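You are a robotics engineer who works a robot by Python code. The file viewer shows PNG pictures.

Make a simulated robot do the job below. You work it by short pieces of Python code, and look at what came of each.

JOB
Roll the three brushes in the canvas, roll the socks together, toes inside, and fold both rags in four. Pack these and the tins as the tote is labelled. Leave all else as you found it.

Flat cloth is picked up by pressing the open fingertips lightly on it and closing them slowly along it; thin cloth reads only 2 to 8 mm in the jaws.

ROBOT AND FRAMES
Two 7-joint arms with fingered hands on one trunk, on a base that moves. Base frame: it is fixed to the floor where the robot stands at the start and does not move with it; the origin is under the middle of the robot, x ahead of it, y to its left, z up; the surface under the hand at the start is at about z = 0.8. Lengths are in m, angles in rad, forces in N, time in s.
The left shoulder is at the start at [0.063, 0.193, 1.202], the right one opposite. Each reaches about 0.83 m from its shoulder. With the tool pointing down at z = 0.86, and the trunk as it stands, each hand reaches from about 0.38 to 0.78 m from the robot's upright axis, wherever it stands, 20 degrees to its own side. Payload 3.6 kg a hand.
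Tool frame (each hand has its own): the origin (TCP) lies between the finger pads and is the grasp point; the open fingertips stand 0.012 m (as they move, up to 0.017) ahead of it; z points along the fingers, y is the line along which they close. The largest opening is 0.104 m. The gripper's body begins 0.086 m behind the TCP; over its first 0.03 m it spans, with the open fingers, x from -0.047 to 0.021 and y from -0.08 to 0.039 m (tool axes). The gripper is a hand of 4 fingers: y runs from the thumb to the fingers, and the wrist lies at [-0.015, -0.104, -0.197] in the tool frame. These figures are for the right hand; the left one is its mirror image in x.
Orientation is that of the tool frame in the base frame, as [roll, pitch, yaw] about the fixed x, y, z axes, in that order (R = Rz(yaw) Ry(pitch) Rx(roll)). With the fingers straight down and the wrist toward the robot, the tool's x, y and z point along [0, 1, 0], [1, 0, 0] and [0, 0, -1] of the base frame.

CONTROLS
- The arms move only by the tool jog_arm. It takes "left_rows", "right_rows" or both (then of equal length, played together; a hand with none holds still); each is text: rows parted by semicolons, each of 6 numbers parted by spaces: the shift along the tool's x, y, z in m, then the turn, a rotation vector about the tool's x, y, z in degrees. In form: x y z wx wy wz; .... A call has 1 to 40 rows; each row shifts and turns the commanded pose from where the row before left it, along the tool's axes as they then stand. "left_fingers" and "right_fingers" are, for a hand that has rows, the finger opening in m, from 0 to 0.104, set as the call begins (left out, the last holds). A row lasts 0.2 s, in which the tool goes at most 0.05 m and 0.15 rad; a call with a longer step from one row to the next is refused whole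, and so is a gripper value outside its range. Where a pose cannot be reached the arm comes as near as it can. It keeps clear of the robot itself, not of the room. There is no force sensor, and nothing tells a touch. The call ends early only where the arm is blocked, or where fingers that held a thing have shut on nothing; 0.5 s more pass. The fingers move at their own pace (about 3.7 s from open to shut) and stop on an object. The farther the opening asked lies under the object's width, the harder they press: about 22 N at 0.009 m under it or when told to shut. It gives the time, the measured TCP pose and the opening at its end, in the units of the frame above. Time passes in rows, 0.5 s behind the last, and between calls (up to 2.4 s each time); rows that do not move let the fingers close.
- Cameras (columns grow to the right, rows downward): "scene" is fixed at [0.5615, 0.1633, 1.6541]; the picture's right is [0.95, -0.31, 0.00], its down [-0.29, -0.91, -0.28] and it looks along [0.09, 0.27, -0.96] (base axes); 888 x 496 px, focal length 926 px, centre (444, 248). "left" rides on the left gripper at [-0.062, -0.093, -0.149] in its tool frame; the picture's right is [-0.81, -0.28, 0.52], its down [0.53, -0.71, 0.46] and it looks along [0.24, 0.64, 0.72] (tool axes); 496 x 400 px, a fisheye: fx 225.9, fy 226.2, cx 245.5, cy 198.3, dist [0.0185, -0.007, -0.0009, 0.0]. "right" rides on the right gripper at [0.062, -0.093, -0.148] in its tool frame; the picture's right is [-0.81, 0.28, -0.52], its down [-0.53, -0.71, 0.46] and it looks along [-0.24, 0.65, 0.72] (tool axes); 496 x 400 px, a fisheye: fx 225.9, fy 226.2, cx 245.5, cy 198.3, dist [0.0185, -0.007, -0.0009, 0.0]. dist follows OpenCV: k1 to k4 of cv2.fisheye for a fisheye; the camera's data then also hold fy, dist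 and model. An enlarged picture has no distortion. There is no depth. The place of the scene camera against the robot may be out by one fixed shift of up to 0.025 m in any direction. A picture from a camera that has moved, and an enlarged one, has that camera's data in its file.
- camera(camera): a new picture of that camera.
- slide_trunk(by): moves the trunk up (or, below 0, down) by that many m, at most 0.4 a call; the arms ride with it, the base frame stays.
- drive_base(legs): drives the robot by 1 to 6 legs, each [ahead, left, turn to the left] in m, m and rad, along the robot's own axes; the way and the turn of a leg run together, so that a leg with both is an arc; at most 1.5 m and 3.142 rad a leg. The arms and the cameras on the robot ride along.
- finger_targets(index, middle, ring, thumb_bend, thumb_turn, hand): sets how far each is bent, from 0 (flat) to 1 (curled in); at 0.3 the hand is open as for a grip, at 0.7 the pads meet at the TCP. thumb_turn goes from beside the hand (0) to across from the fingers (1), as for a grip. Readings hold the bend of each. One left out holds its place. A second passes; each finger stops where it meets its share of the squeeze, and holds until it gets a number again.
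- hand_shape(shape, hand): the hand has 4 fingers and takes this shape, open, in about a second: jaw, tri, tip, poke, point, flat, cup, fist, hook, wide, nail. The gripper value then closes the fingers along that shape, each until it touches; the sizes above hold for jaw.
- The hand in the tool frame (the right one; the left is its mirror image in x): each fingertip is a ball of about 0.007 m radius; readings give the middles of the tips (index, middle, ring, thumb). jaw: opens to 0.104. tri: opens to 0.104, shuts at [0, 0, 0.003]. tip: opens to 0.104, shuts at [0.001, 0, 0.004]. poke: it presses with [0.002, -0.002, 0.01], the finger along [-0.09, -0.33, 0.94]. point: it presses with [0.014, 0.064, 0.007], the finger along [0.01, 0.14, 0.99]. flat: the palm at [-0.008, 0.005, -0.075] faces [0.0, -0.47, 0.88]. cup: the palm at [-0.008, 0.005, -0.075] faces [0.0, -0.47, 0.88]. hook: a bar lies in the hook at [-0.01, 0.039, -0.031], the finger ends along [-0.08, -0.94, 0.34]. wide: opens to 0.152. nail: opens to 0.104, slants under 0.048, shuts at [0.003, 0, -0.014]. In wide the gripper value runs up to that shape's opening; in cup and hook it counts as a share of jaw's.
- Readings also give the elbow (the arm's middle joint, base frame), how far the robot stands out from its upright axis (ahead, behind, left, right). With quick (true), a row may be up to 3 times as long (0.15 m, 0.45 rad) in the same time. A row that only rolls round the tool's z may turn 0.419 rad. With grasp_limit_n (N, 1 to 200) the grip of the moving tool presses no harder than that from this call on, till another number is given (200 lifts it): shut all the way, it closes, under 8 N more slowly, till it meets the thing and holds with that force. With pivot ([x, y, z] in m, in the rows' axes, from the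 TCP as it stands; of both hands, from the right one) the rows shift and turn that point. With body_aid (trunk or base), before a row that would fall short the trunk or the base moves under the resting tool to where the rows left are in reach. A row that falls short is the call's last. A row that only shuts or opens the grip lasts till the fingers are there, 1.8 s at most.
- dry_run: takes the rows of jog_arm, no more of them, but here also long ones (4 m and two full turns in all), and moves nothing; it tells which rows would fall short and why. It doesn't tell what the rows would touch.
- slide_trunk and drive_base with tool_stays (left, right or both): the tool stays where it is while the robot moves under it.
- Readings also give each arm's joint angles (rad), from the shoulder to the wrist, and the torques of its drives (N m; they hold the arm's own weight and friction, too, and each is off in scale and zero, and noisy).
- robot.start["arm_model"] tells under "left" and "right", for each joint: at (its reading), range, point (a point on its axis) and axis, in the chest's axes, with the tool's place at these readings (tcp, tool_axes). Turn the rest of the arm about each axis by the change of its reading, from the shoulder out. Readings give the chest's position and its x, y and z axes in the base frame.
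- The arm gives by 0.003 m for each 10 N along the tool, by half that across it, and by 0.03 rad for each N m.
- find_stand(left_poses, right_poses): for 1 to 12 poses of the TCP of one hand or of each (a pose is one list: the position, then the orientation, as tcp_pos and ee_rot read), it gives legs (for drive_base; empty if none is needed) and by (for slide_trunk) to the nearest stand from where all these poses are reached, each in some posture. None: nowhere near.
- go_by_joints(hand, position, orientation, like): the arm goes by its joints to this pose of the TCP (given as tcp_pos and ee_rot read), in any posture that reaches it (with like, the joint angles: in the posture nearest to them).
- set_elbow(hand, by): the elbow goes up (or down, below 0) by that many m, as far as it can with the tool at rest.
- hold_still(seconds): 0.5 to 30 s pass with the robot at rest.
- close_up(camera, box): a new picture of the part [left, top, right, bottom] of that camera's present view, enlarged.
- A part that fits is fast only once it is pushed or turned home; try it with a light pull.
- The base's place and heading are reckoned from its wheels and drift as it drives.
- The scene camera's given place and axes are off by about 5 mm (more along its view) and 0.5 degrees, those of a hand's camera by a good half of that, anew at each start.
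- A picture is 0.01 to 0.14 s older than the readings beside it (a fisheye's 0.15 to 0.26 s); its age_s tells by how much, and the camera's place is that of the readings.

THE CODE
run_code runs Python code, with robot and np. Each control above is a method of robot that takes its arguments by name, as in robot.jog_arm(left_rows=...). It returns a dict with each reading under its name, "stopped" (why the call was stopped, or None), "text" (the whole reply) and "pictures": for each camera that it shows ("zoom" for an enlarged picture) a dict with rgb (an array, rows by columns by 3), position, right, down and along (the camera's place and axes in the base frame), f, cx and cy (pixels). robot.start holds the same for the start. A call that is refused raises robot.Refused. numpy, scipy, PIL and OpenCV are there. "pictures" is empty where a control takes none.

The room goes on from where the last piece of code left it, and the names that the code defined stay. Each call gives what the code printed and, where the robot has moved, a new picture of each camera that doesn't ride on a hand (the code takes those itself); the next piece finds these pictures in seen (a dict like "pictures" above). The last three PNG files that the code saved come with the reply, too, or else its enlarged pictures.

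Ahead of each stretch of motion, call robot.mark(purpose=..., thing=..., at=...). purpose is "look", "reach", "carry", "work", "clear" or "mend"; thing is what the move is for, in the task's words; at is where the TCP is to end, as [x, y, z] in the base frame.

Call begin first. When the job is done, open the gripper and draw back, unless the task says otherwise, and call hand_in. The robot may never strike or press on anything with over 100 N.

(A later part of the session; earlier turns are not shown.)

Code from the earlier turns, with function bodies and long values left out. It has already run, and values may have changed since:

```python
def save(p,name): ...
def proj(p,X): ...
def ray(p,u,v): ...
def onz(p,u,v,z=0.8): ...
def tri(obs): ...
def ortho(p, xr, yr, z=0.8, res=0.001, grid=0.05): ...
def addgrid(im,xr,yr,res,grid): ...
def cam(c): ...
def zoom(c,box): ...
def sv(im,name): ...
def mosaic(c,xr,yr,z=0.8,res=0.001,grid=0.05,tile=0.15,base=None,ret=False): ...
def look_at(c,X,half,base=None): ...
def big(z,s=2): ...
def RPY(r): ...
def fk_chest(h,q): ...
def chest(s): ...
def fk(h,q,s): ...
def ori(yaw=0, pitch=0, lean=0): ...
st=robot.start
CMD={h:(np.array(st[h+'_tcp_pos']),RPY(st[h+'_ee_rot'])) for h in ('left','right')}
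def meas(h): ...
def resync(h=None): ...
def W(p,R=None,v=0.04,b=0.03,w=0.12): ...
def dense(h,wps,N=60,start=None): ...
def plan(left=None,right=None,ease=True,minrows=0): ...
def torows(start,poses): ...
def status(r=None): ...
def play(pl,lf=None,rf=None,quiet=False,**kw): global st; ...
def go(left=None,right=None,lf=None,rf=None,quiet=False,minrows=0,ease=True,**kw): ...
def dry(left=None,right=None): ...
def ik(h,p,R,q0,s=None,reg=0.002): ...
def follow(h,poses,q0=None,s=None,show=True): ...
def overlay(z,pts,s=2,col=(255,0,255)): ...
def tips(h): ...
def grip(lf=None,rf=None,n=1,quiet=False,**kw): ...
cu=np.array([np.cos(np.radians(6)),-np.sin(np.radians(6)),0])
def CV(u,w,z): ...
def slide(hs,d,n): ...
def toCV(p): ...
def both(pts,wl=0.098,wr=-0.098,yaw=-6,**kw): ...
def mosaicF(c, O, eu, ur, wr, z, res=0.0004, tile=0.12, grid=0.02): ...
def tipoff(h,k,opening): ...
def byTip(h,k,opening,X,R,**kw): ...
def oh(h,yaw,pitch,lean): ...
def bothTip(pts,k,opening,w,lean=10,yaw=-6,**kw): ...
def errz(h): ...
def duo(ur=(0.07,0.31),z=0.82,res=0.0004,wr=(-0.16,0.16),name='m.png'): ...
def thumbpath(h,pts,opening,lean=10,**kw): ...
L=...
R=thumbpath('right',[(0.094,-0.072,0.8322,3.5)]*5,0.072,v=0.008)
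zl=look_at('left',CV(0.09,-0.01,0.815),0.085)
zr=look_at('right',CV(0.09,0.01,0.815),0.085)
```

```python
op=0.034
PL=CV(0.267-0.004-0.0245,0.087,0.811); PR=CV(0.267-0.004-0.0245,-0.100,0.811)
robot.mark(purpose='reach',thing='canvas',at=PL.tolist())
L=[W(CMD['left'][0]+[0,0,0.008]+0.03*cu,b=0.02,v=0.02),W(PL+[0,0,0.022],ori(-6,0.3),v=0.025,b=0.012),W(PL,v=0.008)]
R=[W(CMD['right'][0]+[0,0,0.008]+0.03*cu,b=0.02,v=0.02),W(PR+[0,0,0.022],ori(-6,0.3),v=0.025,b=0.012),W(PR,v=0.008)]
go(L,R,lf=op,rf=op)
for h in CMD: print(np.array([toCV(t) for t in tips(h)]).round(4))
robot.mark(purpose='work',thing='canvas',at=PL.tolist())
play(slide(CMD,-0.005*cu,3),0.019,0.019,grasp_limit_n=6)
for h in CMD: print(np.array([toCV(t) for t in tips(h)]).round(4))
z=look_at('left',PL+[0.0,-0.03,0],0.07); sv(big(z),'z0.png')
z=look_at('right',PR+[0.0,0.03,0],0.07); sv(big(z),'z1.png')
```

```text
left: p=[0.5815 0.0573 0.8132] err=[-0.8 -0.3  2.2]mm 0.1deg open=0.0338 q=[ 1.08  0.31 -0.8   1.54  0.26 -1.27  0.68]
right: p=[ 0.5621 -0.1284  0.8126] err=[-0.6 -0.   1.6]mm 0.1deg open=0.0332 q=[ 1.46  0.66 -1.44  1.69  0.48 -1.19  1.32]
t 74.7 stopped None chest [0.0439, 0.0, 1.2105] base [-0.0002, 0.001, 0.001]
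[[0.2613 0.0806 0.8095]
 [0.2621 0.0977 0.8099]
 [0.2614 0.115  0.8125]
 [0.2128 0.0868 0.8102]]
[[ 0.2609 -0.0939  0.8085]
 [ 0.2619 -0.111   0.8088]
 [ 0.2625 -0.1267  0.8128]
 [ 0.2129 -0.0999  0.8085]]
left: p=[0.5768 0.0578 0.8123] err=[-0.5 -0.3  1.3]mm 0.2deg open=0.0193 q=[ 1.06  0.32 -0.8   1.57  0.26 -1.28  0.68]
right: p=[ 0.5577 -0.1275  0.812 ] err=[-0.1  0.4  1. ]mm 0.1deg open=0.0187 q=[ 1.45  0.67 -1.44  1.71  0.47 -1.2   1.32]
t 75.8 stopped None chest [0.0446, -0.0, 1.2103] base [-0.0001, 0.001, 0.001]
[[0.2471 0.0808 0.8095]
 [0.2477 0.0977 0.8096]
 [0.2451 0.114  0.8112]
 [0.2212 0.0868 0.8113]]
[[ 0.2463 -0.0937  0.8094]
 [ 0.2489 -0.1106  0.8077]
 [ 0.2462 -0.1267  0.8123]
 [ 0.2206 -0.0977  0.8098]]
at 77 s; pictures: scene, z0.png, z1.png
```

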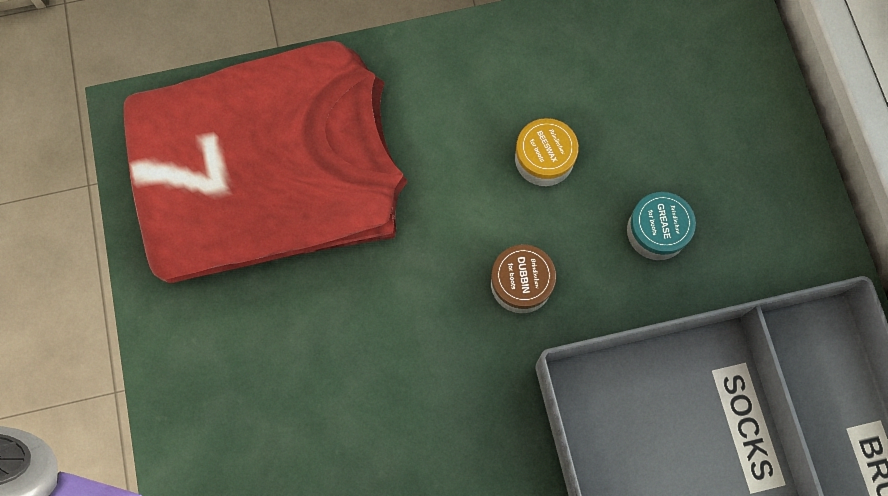

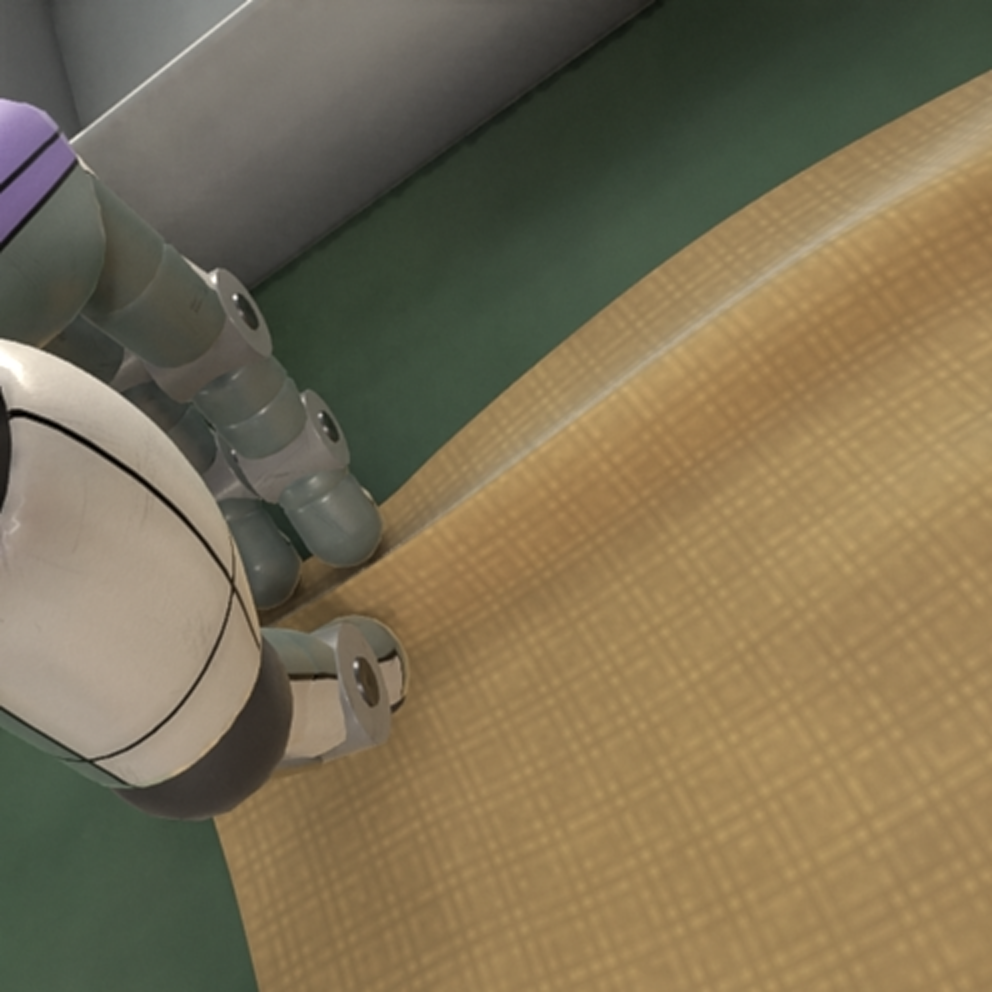

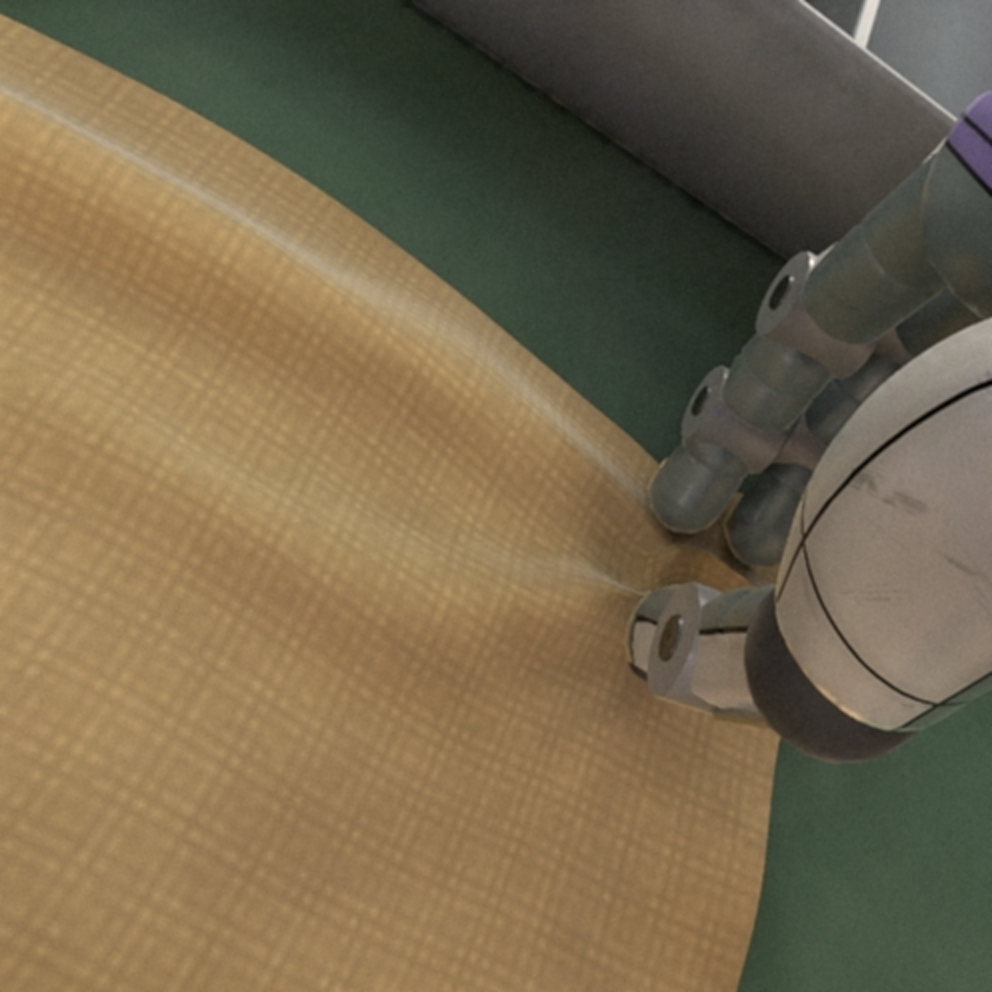

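```python
go([W(CMD['left'][0]-0.003*cu,ori(-6,1.5))],[W(CMD['right'][0]-0.003*cu,ori(-6,1.5))],lf=0.0,rf=0.0,minrows=7,grasp_limit_n=15)
print(st['left_fingertips'],st['right_fingertips'])
z=look_at('left',PL+[-0.01,-0.03,0],0.07); sv(big(z),'z0.png')
z=look_at('right',PR+[-0.01,0.03,0],0.07); sv(big(z),'z1.png')
```

```text
left: p=[0.5738 0.0591 0.8122] err=[-0.5  0.7  1.2]mm 0.2deg open=0.0055 q=[ 1.04  0.33 -0.8   1.6   0.23 -1.26  0.7 ]
right: p=[ 0.5545 -0.127   0.8121] err=[-0.3  0.5  1.1]mm 0.2deg open=0.0034 q=[ 1.44  0.68 -1.44  1.74  0.43 -1.2   1.35]
t 78.4 stopped None chest [0.0441, 0.0001, 1.2104] base [-0.0002, 0.001, 0.001]
[[-0.007, 0.0091, 0.0033], [0.0101, 0.0067, 0.0024], [0.0286, 0.0046, -0.0006], [-0.0015, -0.0024, 0.0004]] [[0.005, 0.0058, 0.0029], [-0.0111, 0.0048, 0.0018], [-0.0263, 0.0037, 0.0], [-0.0005, -0.0023, 0.0001]]
at 79 s; pictures: scene, z0.png, z1.png
```

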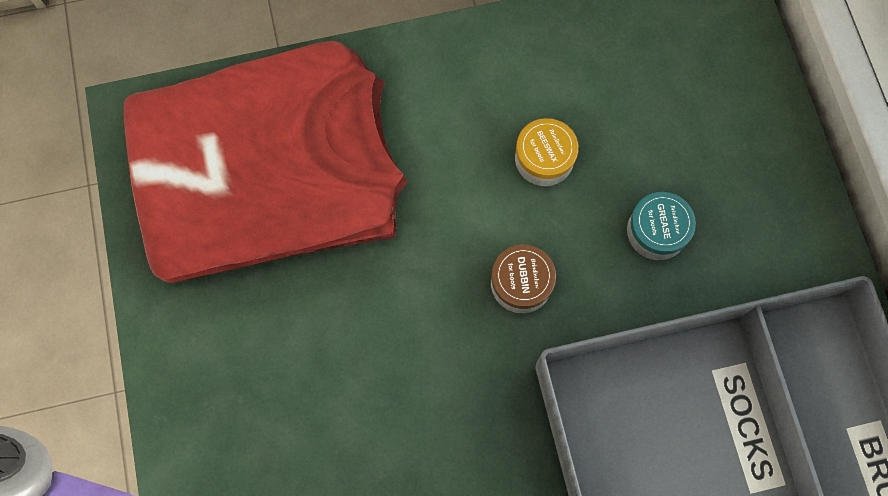

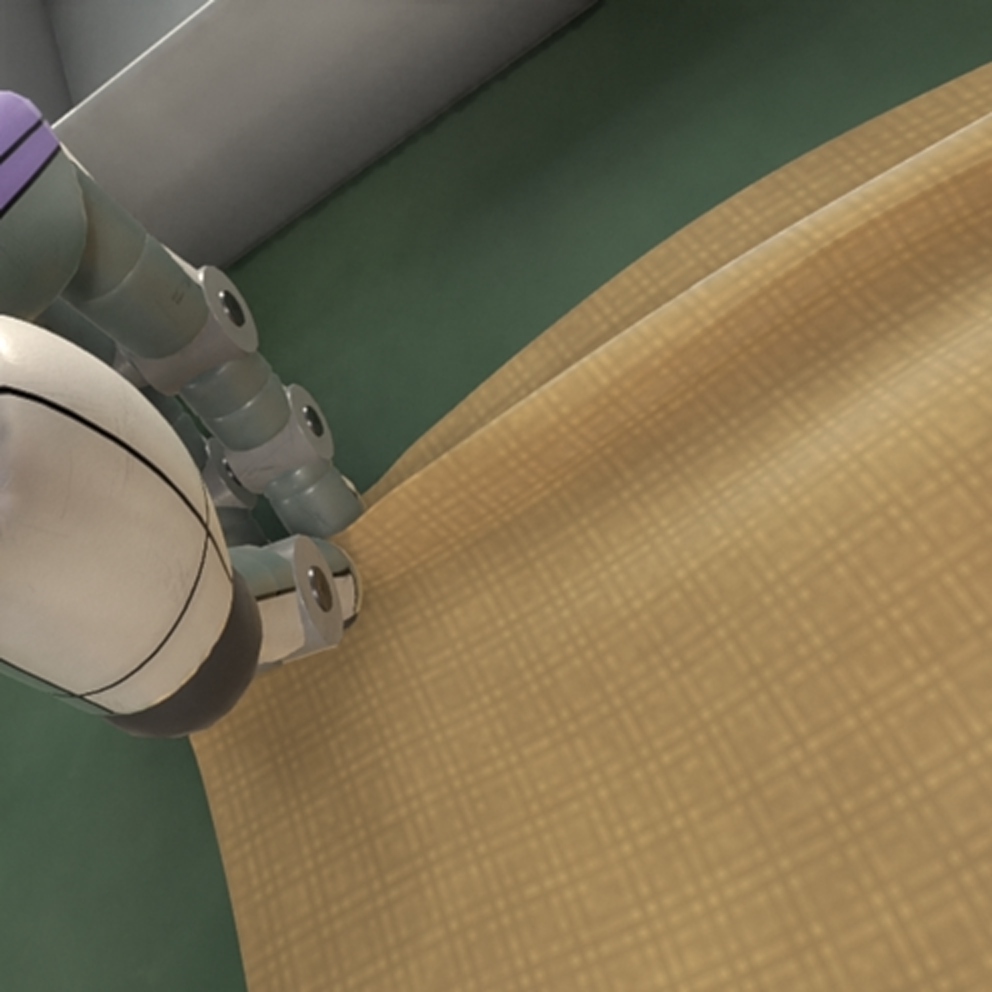

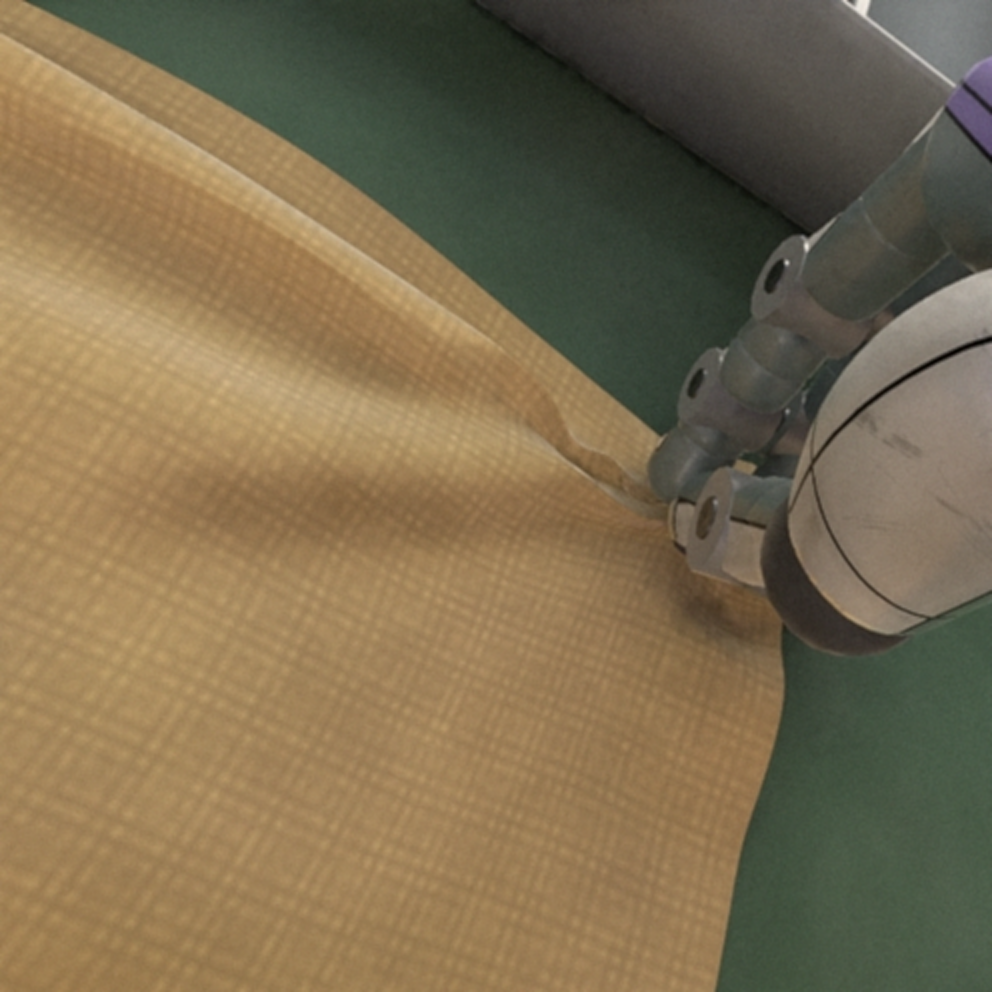

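```python
pts=[(0.222,0.838,3),(0.195,0.878,8),(0.15,0.903,15)]
L,R=both(pts,wl=0.087,wr=-0.100,v=0.018,b=0.02)
robot.mark(purpose='work',thing='canvas',at=CV(0.055,0.087,0.84).tolist())
go(L,R)
print(st['left_fingertips'],st['right_fingertips'])
z=look_at('left',CV(0.13,-0.01,0.86),0.11); sv(big(z),'z0.png')
z=look_at('right',CV(0.13,0.0,0.86),0.11); sv(big(z),'z1.png')
```

```text
left: p=[0.4932 0.0673 0.9033] err=[-1.1  0.5  0.3]mm 0.3deg open=0.0013 q=[ 0.88  0.5  -0.79  2.2   0.03 -1.46  0.84]
right: p=[ 0.474  -0.1195  0.9023] err=[-0.7 -0.4 -0.7]mm 0.2deg open=0.0 q=[ 1.43  0.82 -1.47  2.29  0.15 -1.56  1.55]
t 81.1 stopped None chest [0.0444, 0.0001, 1.211] base [-0.0002, 0.001, 0.001]
[[-0.0079, 0.0087, 0.0038], [0.0104, 0.0035, 0.0022], [0.0278, 0.0018, 0.0001], [-0.0012, -0.0039, 0.0009]] [[0.0059, 0.0044, 0.0043], [-0.0109, 0.0036, 0.0038], [-0.0263, 0.0037, 0.0], [-0.0009, -0.0068, 0.0008]]
at 81 s; pictures: scene, z0.png, z1.png
```

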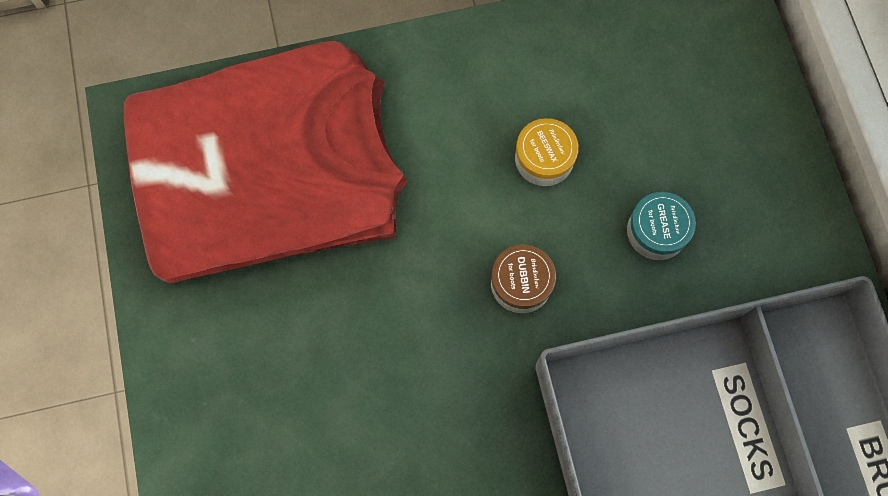

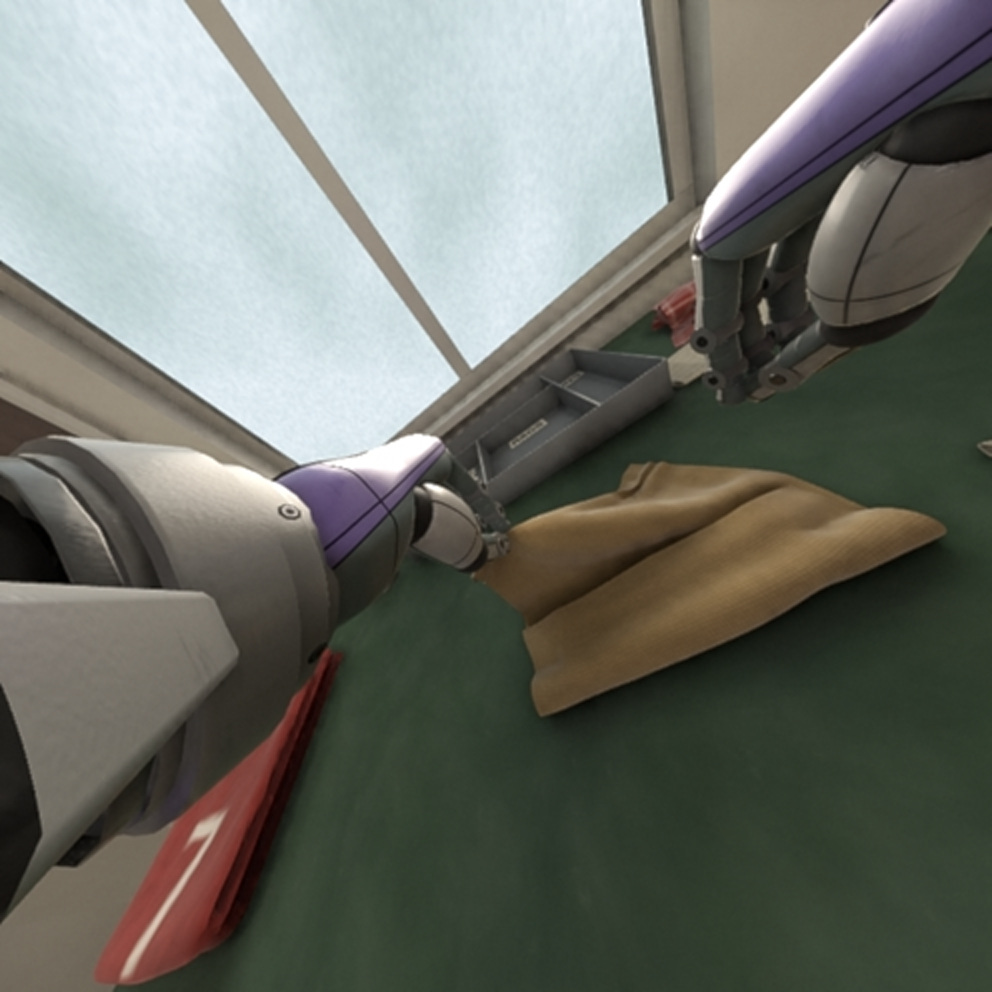

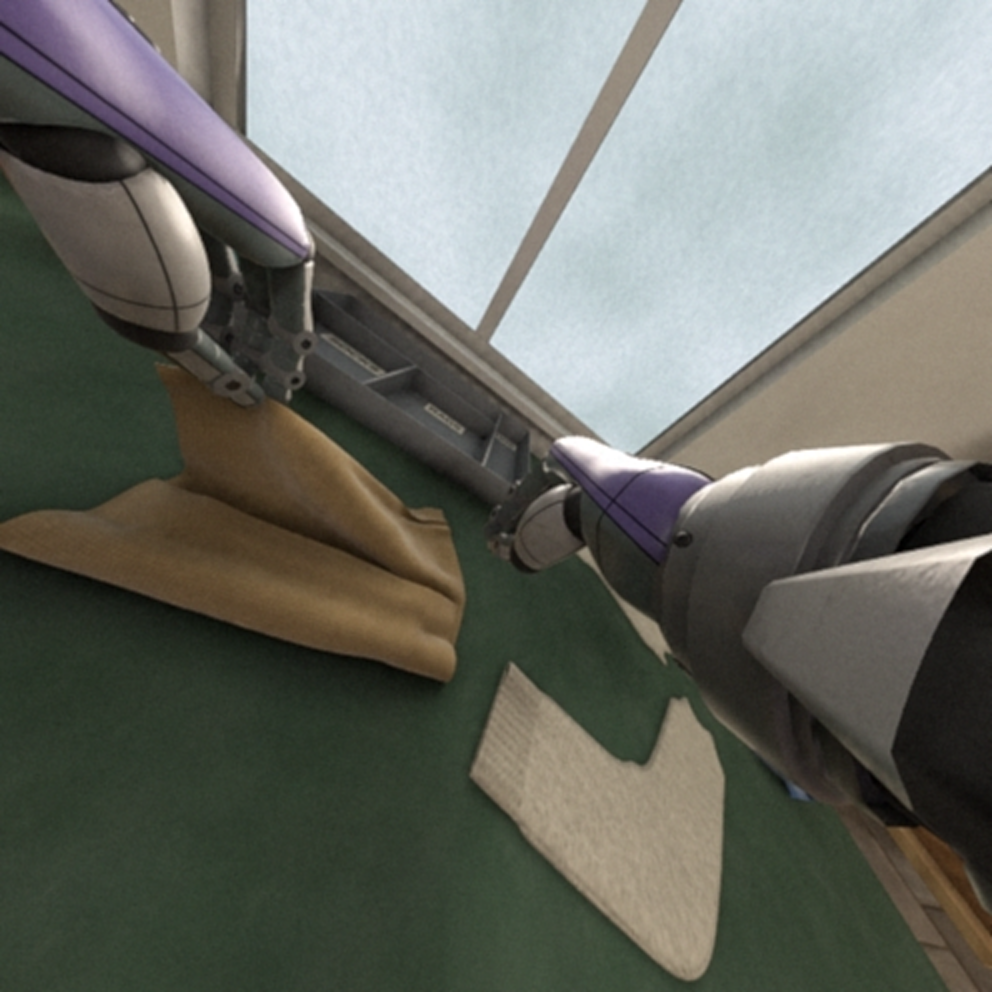

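```python
zl=look_at('left',CV(0.20,-0.05,0.83),0.10); sv(big(zl),'z0.png')
zr=look_at('right',CV(0.20,-0.04,0.83),0.10); sv(big(zr),'z1.png')
z=look_at('left',CV(0.15,0.08,0.89),0.04); sv(big(z),'z2.png')
```

```text
at 81 s; pictures: z0.png, z1.png, z2.png
```

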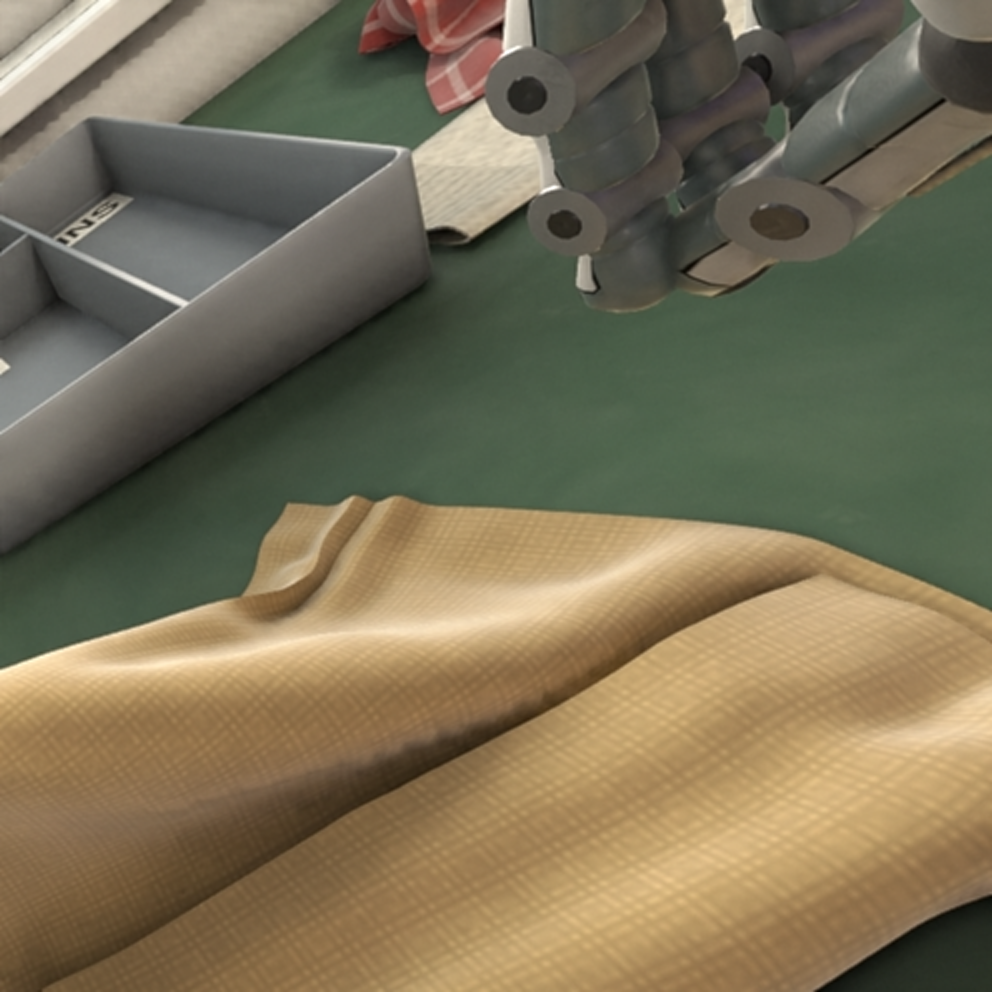

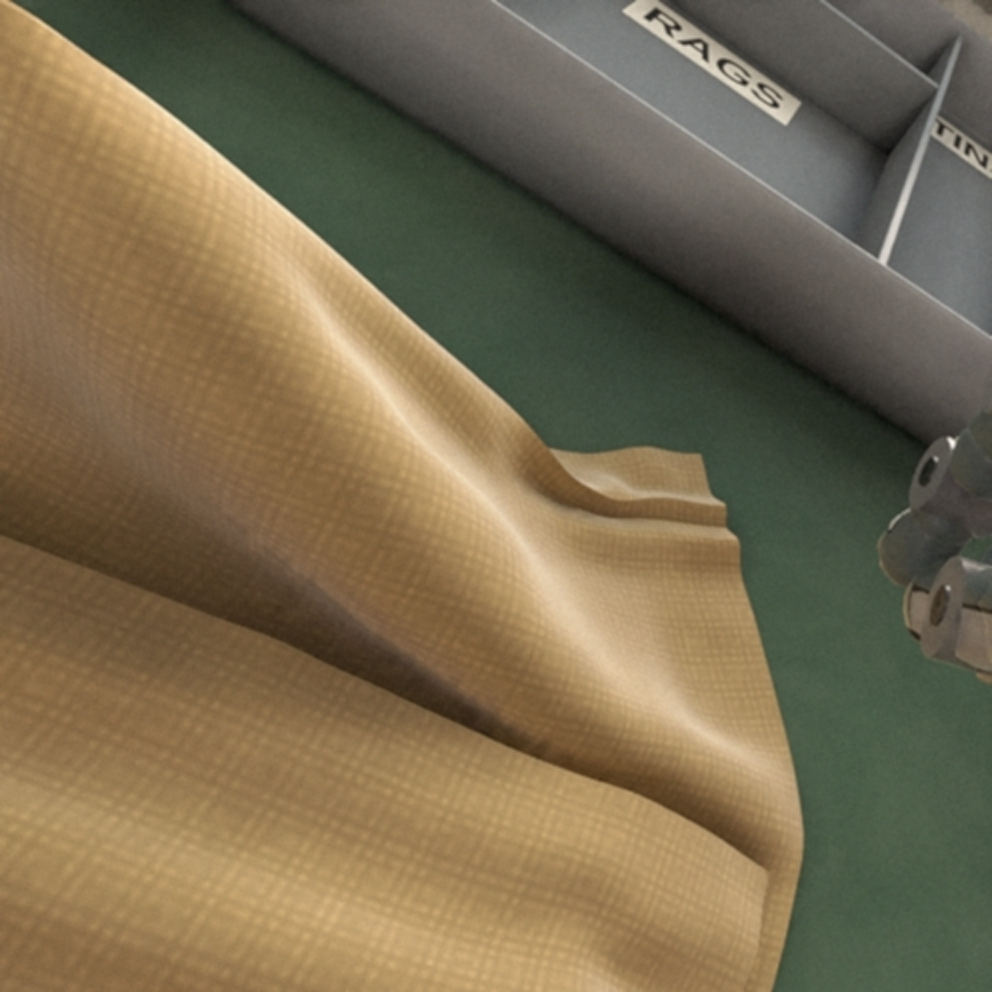

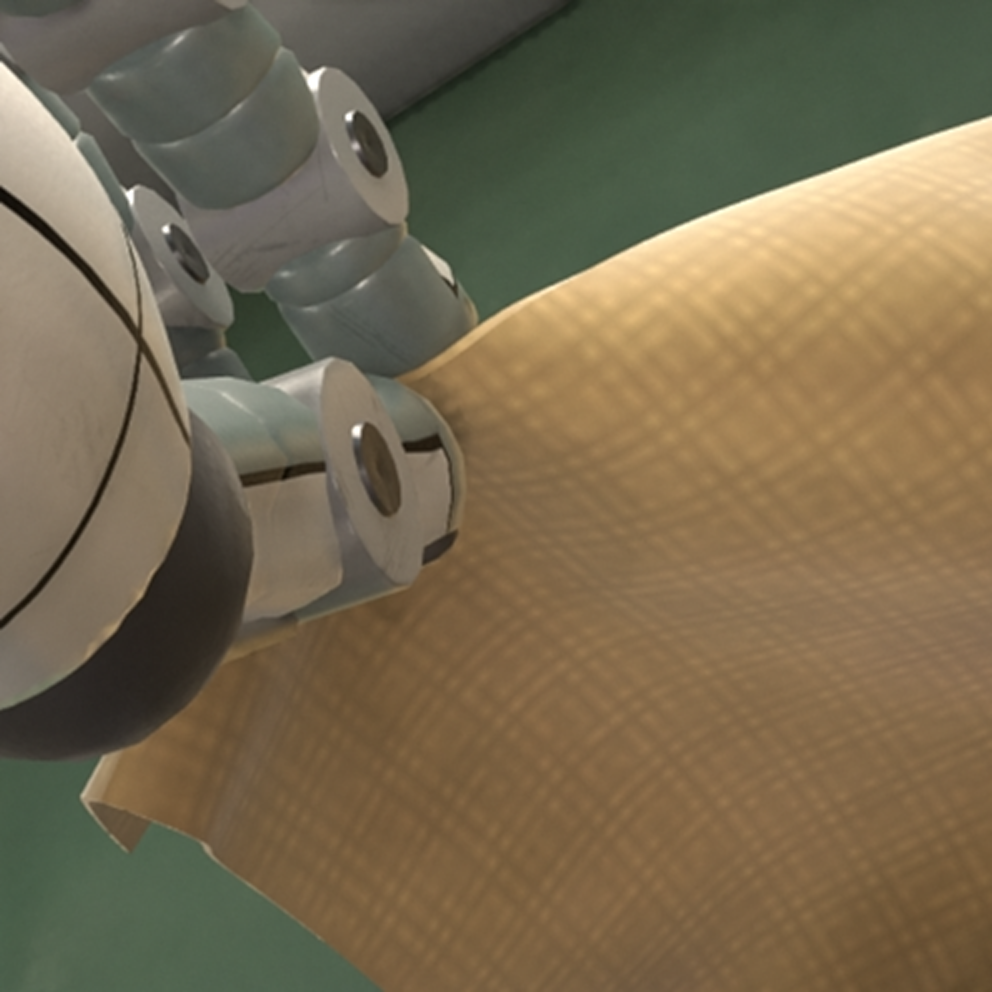

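```python
for nm,a,b in (('corner',(288,503),(700,453)),('junction',(235,598),(548,447)),('flap corner',(822,575),(767,870)),('ridge end',(358,497),(726,507))):
    X,res=tri([(zl,a[0]/2,a[1]/2),(zr,b[0]/2,b[1]/2)]); print(nm,toCV(X).round(4),res)
duo((0.04,0.32),z=0.82)
```

```text
corner [ 0.2653 -0.0655  0.7908] [0.001 0.001]
junction [ 0.2327 -0.026   0.7939] [0.0003 0.0003]
flap corner [ 0.1464 -0.1254  0.7966] [0.0015 0.0015]
ridge end [ 0.2434 -0.0794  0.7974] [0.0012 0.0012]
at 81 s; pictures: m.png
```

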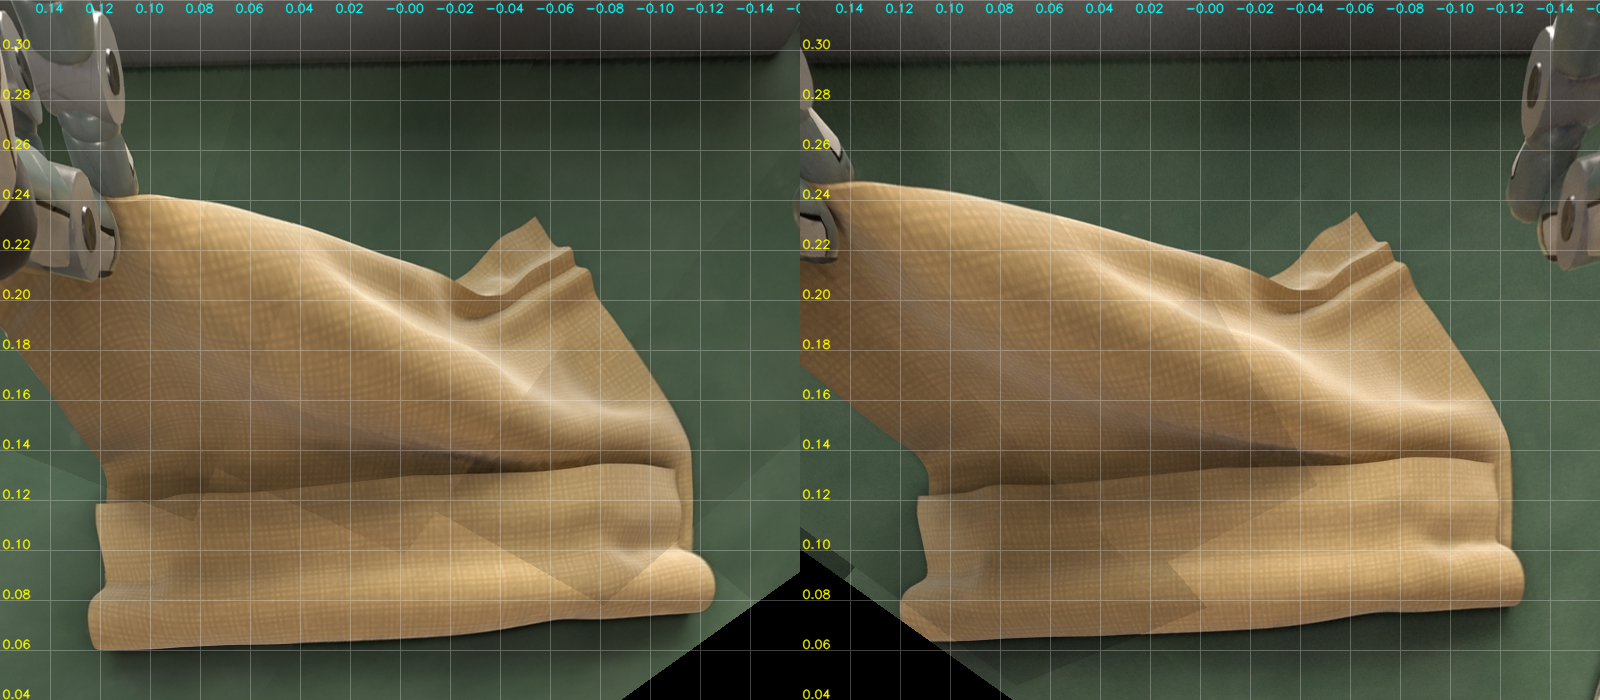

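```python
G=CV(0.214,-0.014,0.8175); Rg=oh('right',10,0,20)
robot.mark(purpose='mend',thing='canvas',at=G.tolist())
Rw=[W(CV(0.20,-0.06,0.885),Rg,v=0.02,b=0.02),W(G-0.035*Rg[:,2],v=0.02,b=0.01),W(G,v=0.01)]
dry(right=Rw)
go(right=Rw,rf=0.042,minrows=8)
print(np.array([toCV(t) for t in tips('right')]).round(4))
zl=look_at('left',G,0.07); sv(big(zl),'z0.png')
zr=look_at('right',G,0.07); sv(big(zr),'z1.png')
```

```text
every row is in reach
right fingertips at the last pose, as now bent (base frame): [[0.55, -0.031, 0.815], [0.551, -0.049, 0.809], [0.555, -0.064, 0.808], [0.54, -0.042, 0.815]]
left: p=[0.4934 0.067  0.9033] err=[-0.9  0.2  0.3]mm 0.2deg open=0.0013 q=[ 0.88  0.5  -0.79  2.19  0.03 -1.46  0.84]
right: p=[ 0.5469 -0.0406  0.8182] err=[-0.5 -0.3  0.7]mm 0.1deg open=0.042 q=[ 1.43  0.66 -1.43  1.66  0.71 -0.75  1.15]
t 83.9 stopped None chest [0.0442, -0.0001, 1.2112] base [-0.0002, 0.001, 0.001]
[[ 0.2383  0.001   0.8158]
 [ 0.2426 -0.0151  0.8105]
 [ 0.2477 -0.0311  0.8088]
 [ 0.1861 -0.0215  0.815 ]]
at 84 s; pictures: scene, z0.png, z1.png
```

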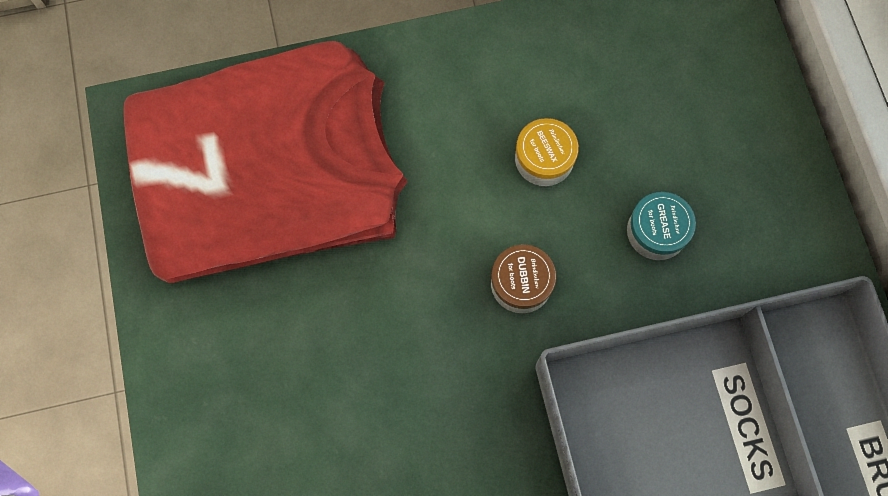

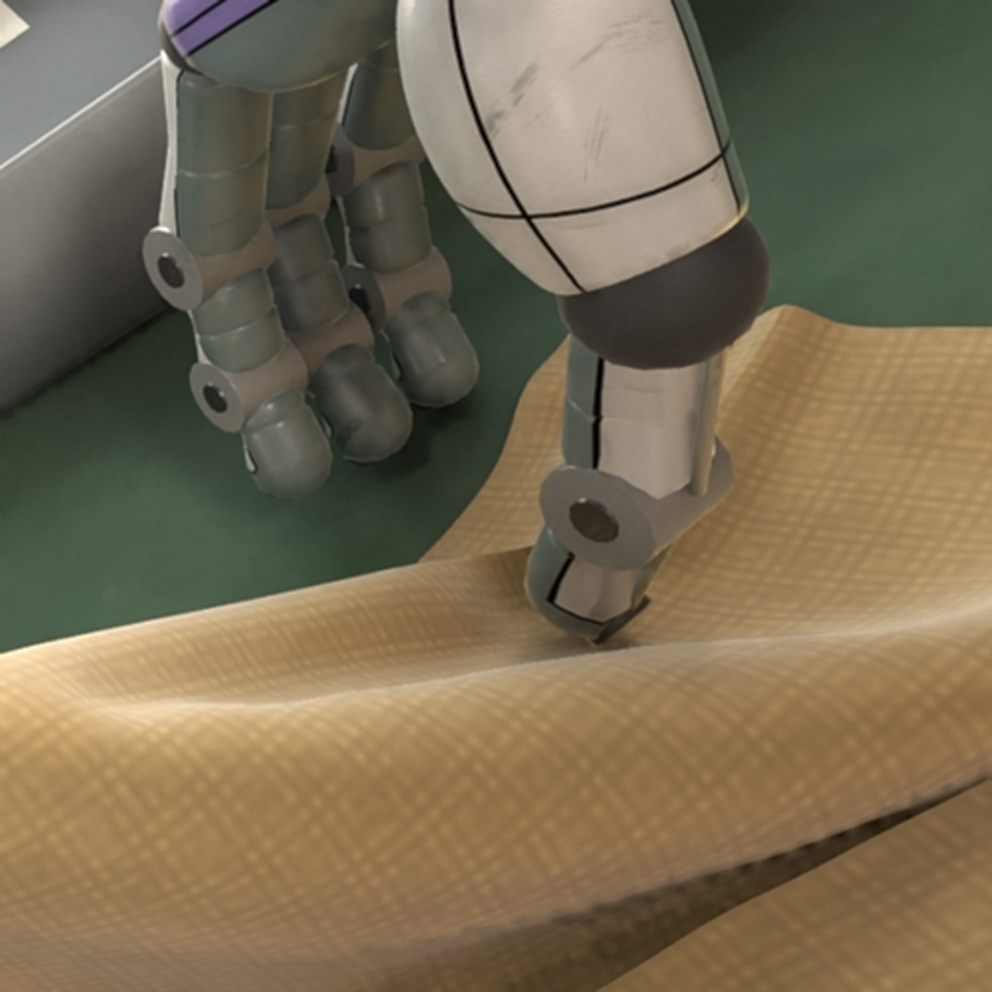

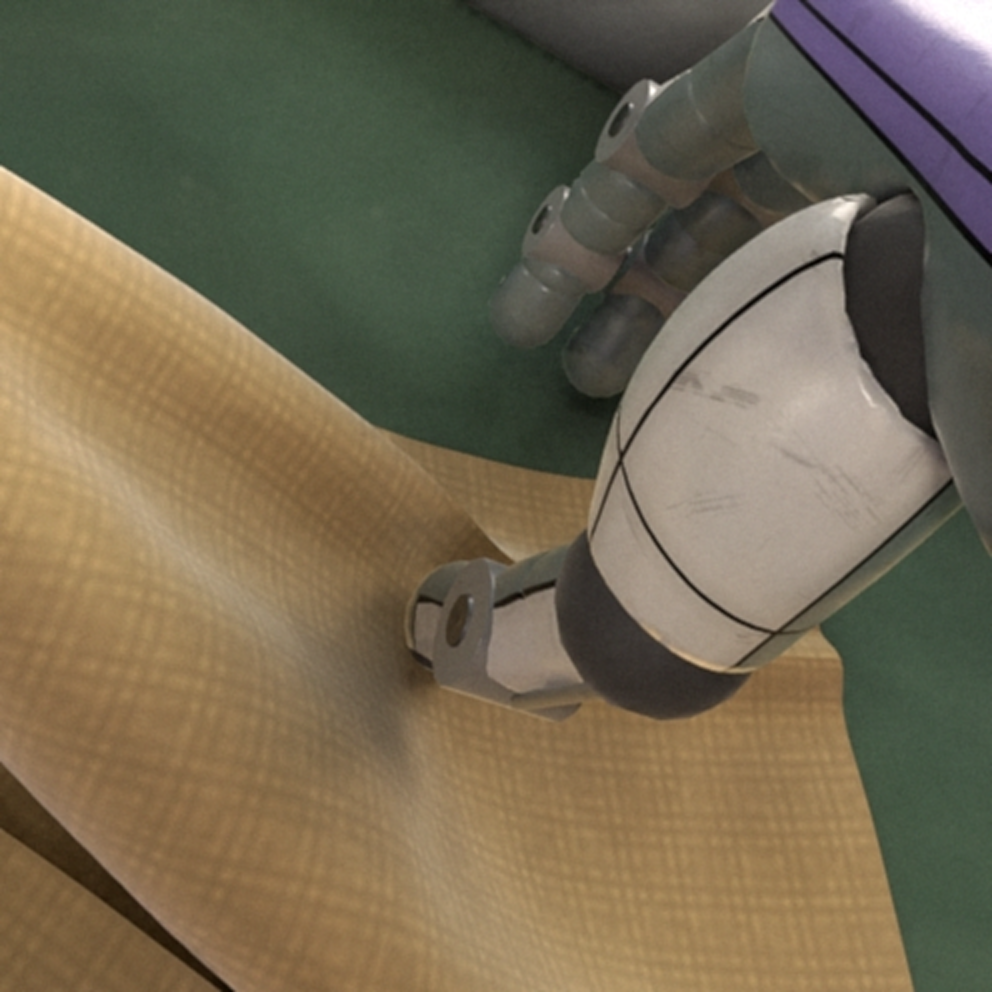

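```python
d=-Rg[:,1]*0.011
pl={'right':[(G+d*min(1,(i+1)/7),Rg) for i in range(10)]}
play(pl,rf=0.0,grasp_limit_n=20)
print(st['right_fingertips'])
zl=look_at('left',G,0.07); sv(big(zl),'z0.png')
zr=look_at('right',G,0.07); sv(big(zr),'z1.png')
```

```text
left: p=[0.4934 0.0672 0.9031] err=[-0.9  0.4  0.1]mm 0.2deg open=0.0013 q=[ 0.88  0.5  -0.79  2.19  0.03 -1.46  0.84]
right: p=[ 0.5366 -0.0419  0.8184] err=[0.1 0.3 0.9]mm 0.1deg open=0.0 q=[ 1.41  0.69 -1.42  1.7   0.68 -0.77  1.17]
t 86.5 stopped None chest [0.0443, 0.0001, 1.2111] base [-0.0002, 0.001, 0.001]
[[0.0062, 0.0044, 0.0055], [-0.0105, 0.0002, 0.005], [-0.0275, 0.0007, 0.0015], [0.0005, -0.0088, 0.0044]]
at 88 s; pictures: scene, z0.png, z1.png
```

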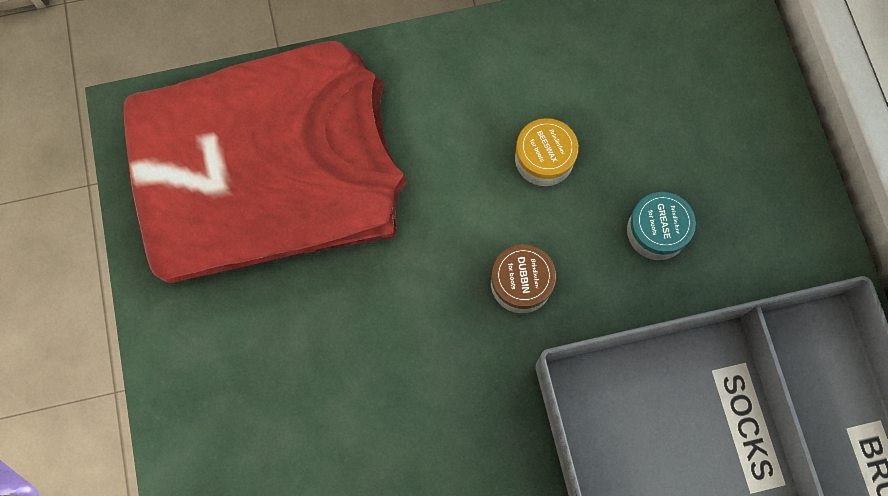

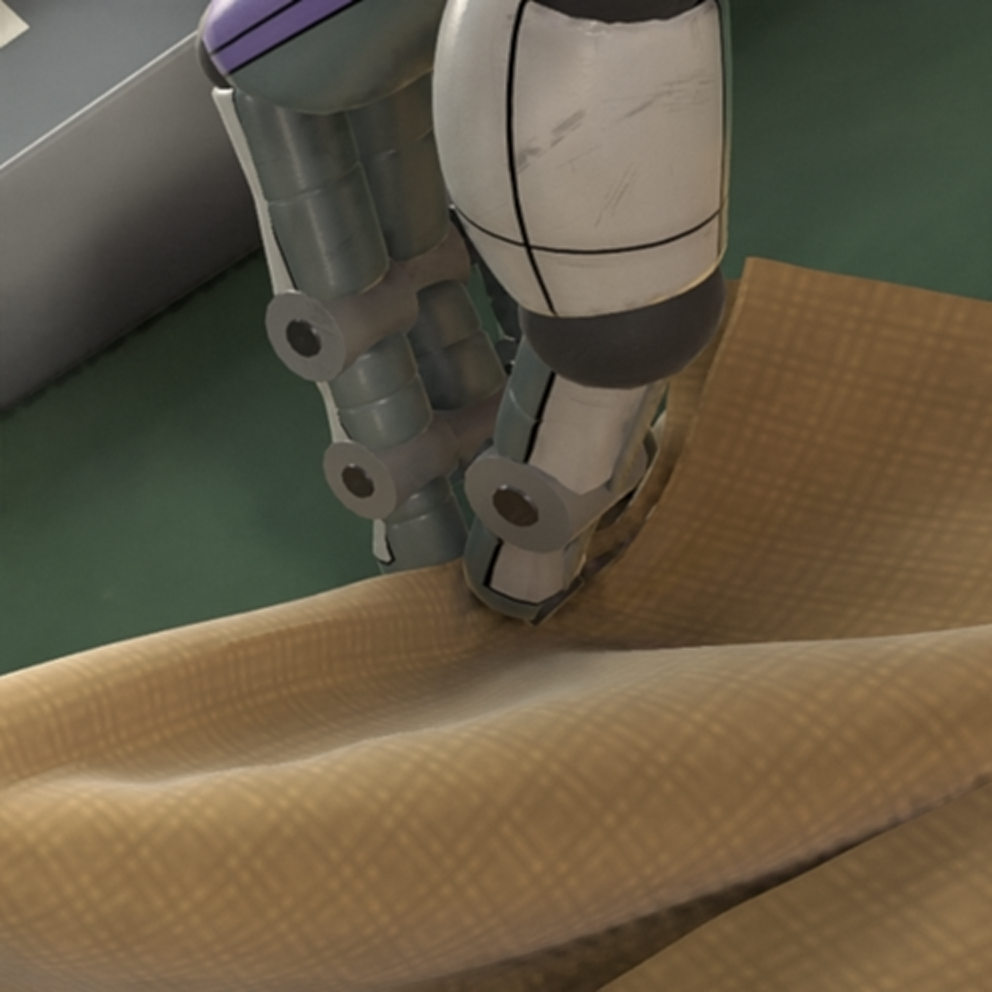

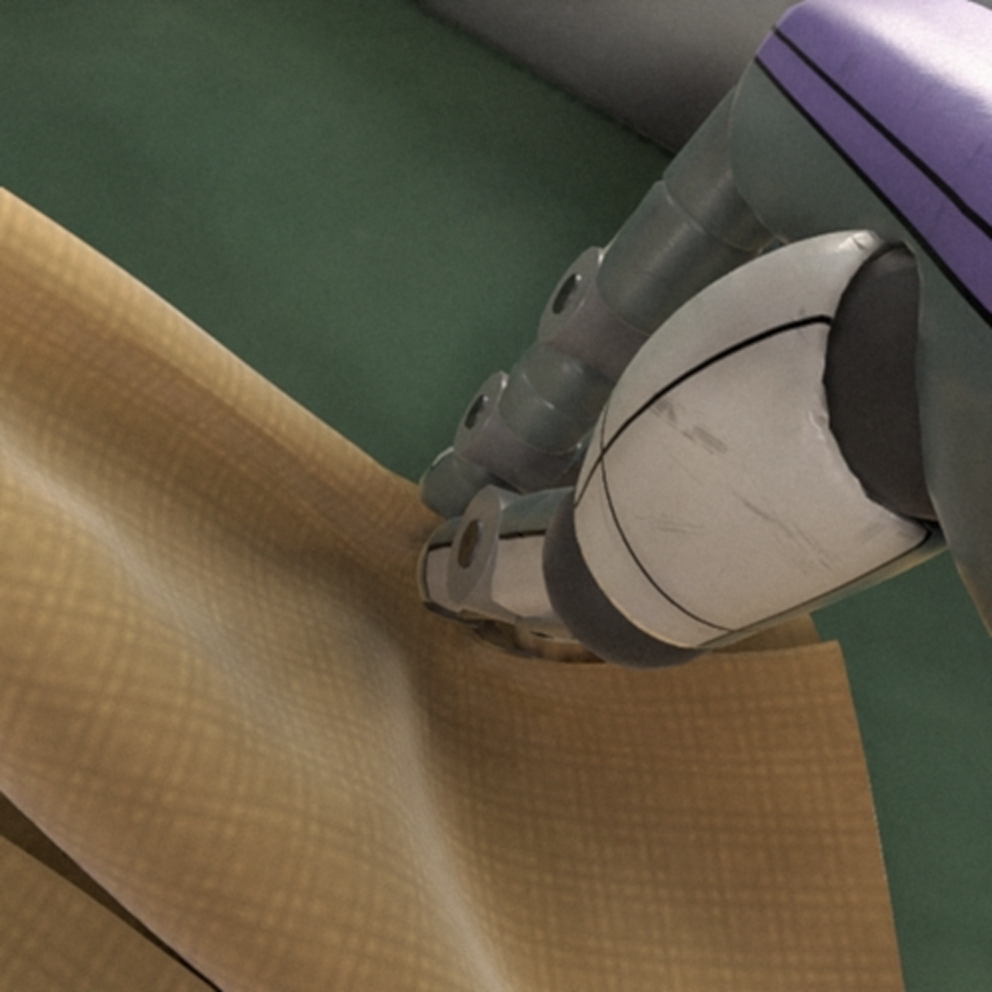

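```python
go(right=[W(CMD['right'][0]+[0,-0.008,0.022],v=0.01)])
print(st['right_fingertips'])
zl=look_at('left',G,0.07); sv(big(zl),'z0.png')
zr=look_at('right',G,0.07); sv(big(zr),'z1.png')
```

```text
left: p=[0.4934 0.0672 0.9031] err=[-0.9  0.4  0.1]mm 0.2deg open=0.0013 q=[ 0.88  0.5  -0.79  2.19  0.03 -1.46  0.84]
right: p=[ 0.5357 -0.0498  0.8383] err=[-0.8  0.4 -1.2]mm 0.1deg open=0.0 q=[ 1.46  0.72 -1.43  1.75  0.72 -0.79  1.17]
t 91.5 stopped None chest [0.0442, 0.0, 1.2115] base [-0.0002, 0.001, 0.001]
[[0.0067, 0.0046, 0.005], [-0.0118, -0.0014, 0.0038], [-0.0272, 0.0002, 0.0001], [0.0015, -0.007, 0.0044]]
at 93 s; pictures: scene, z0.png, z1.png
```

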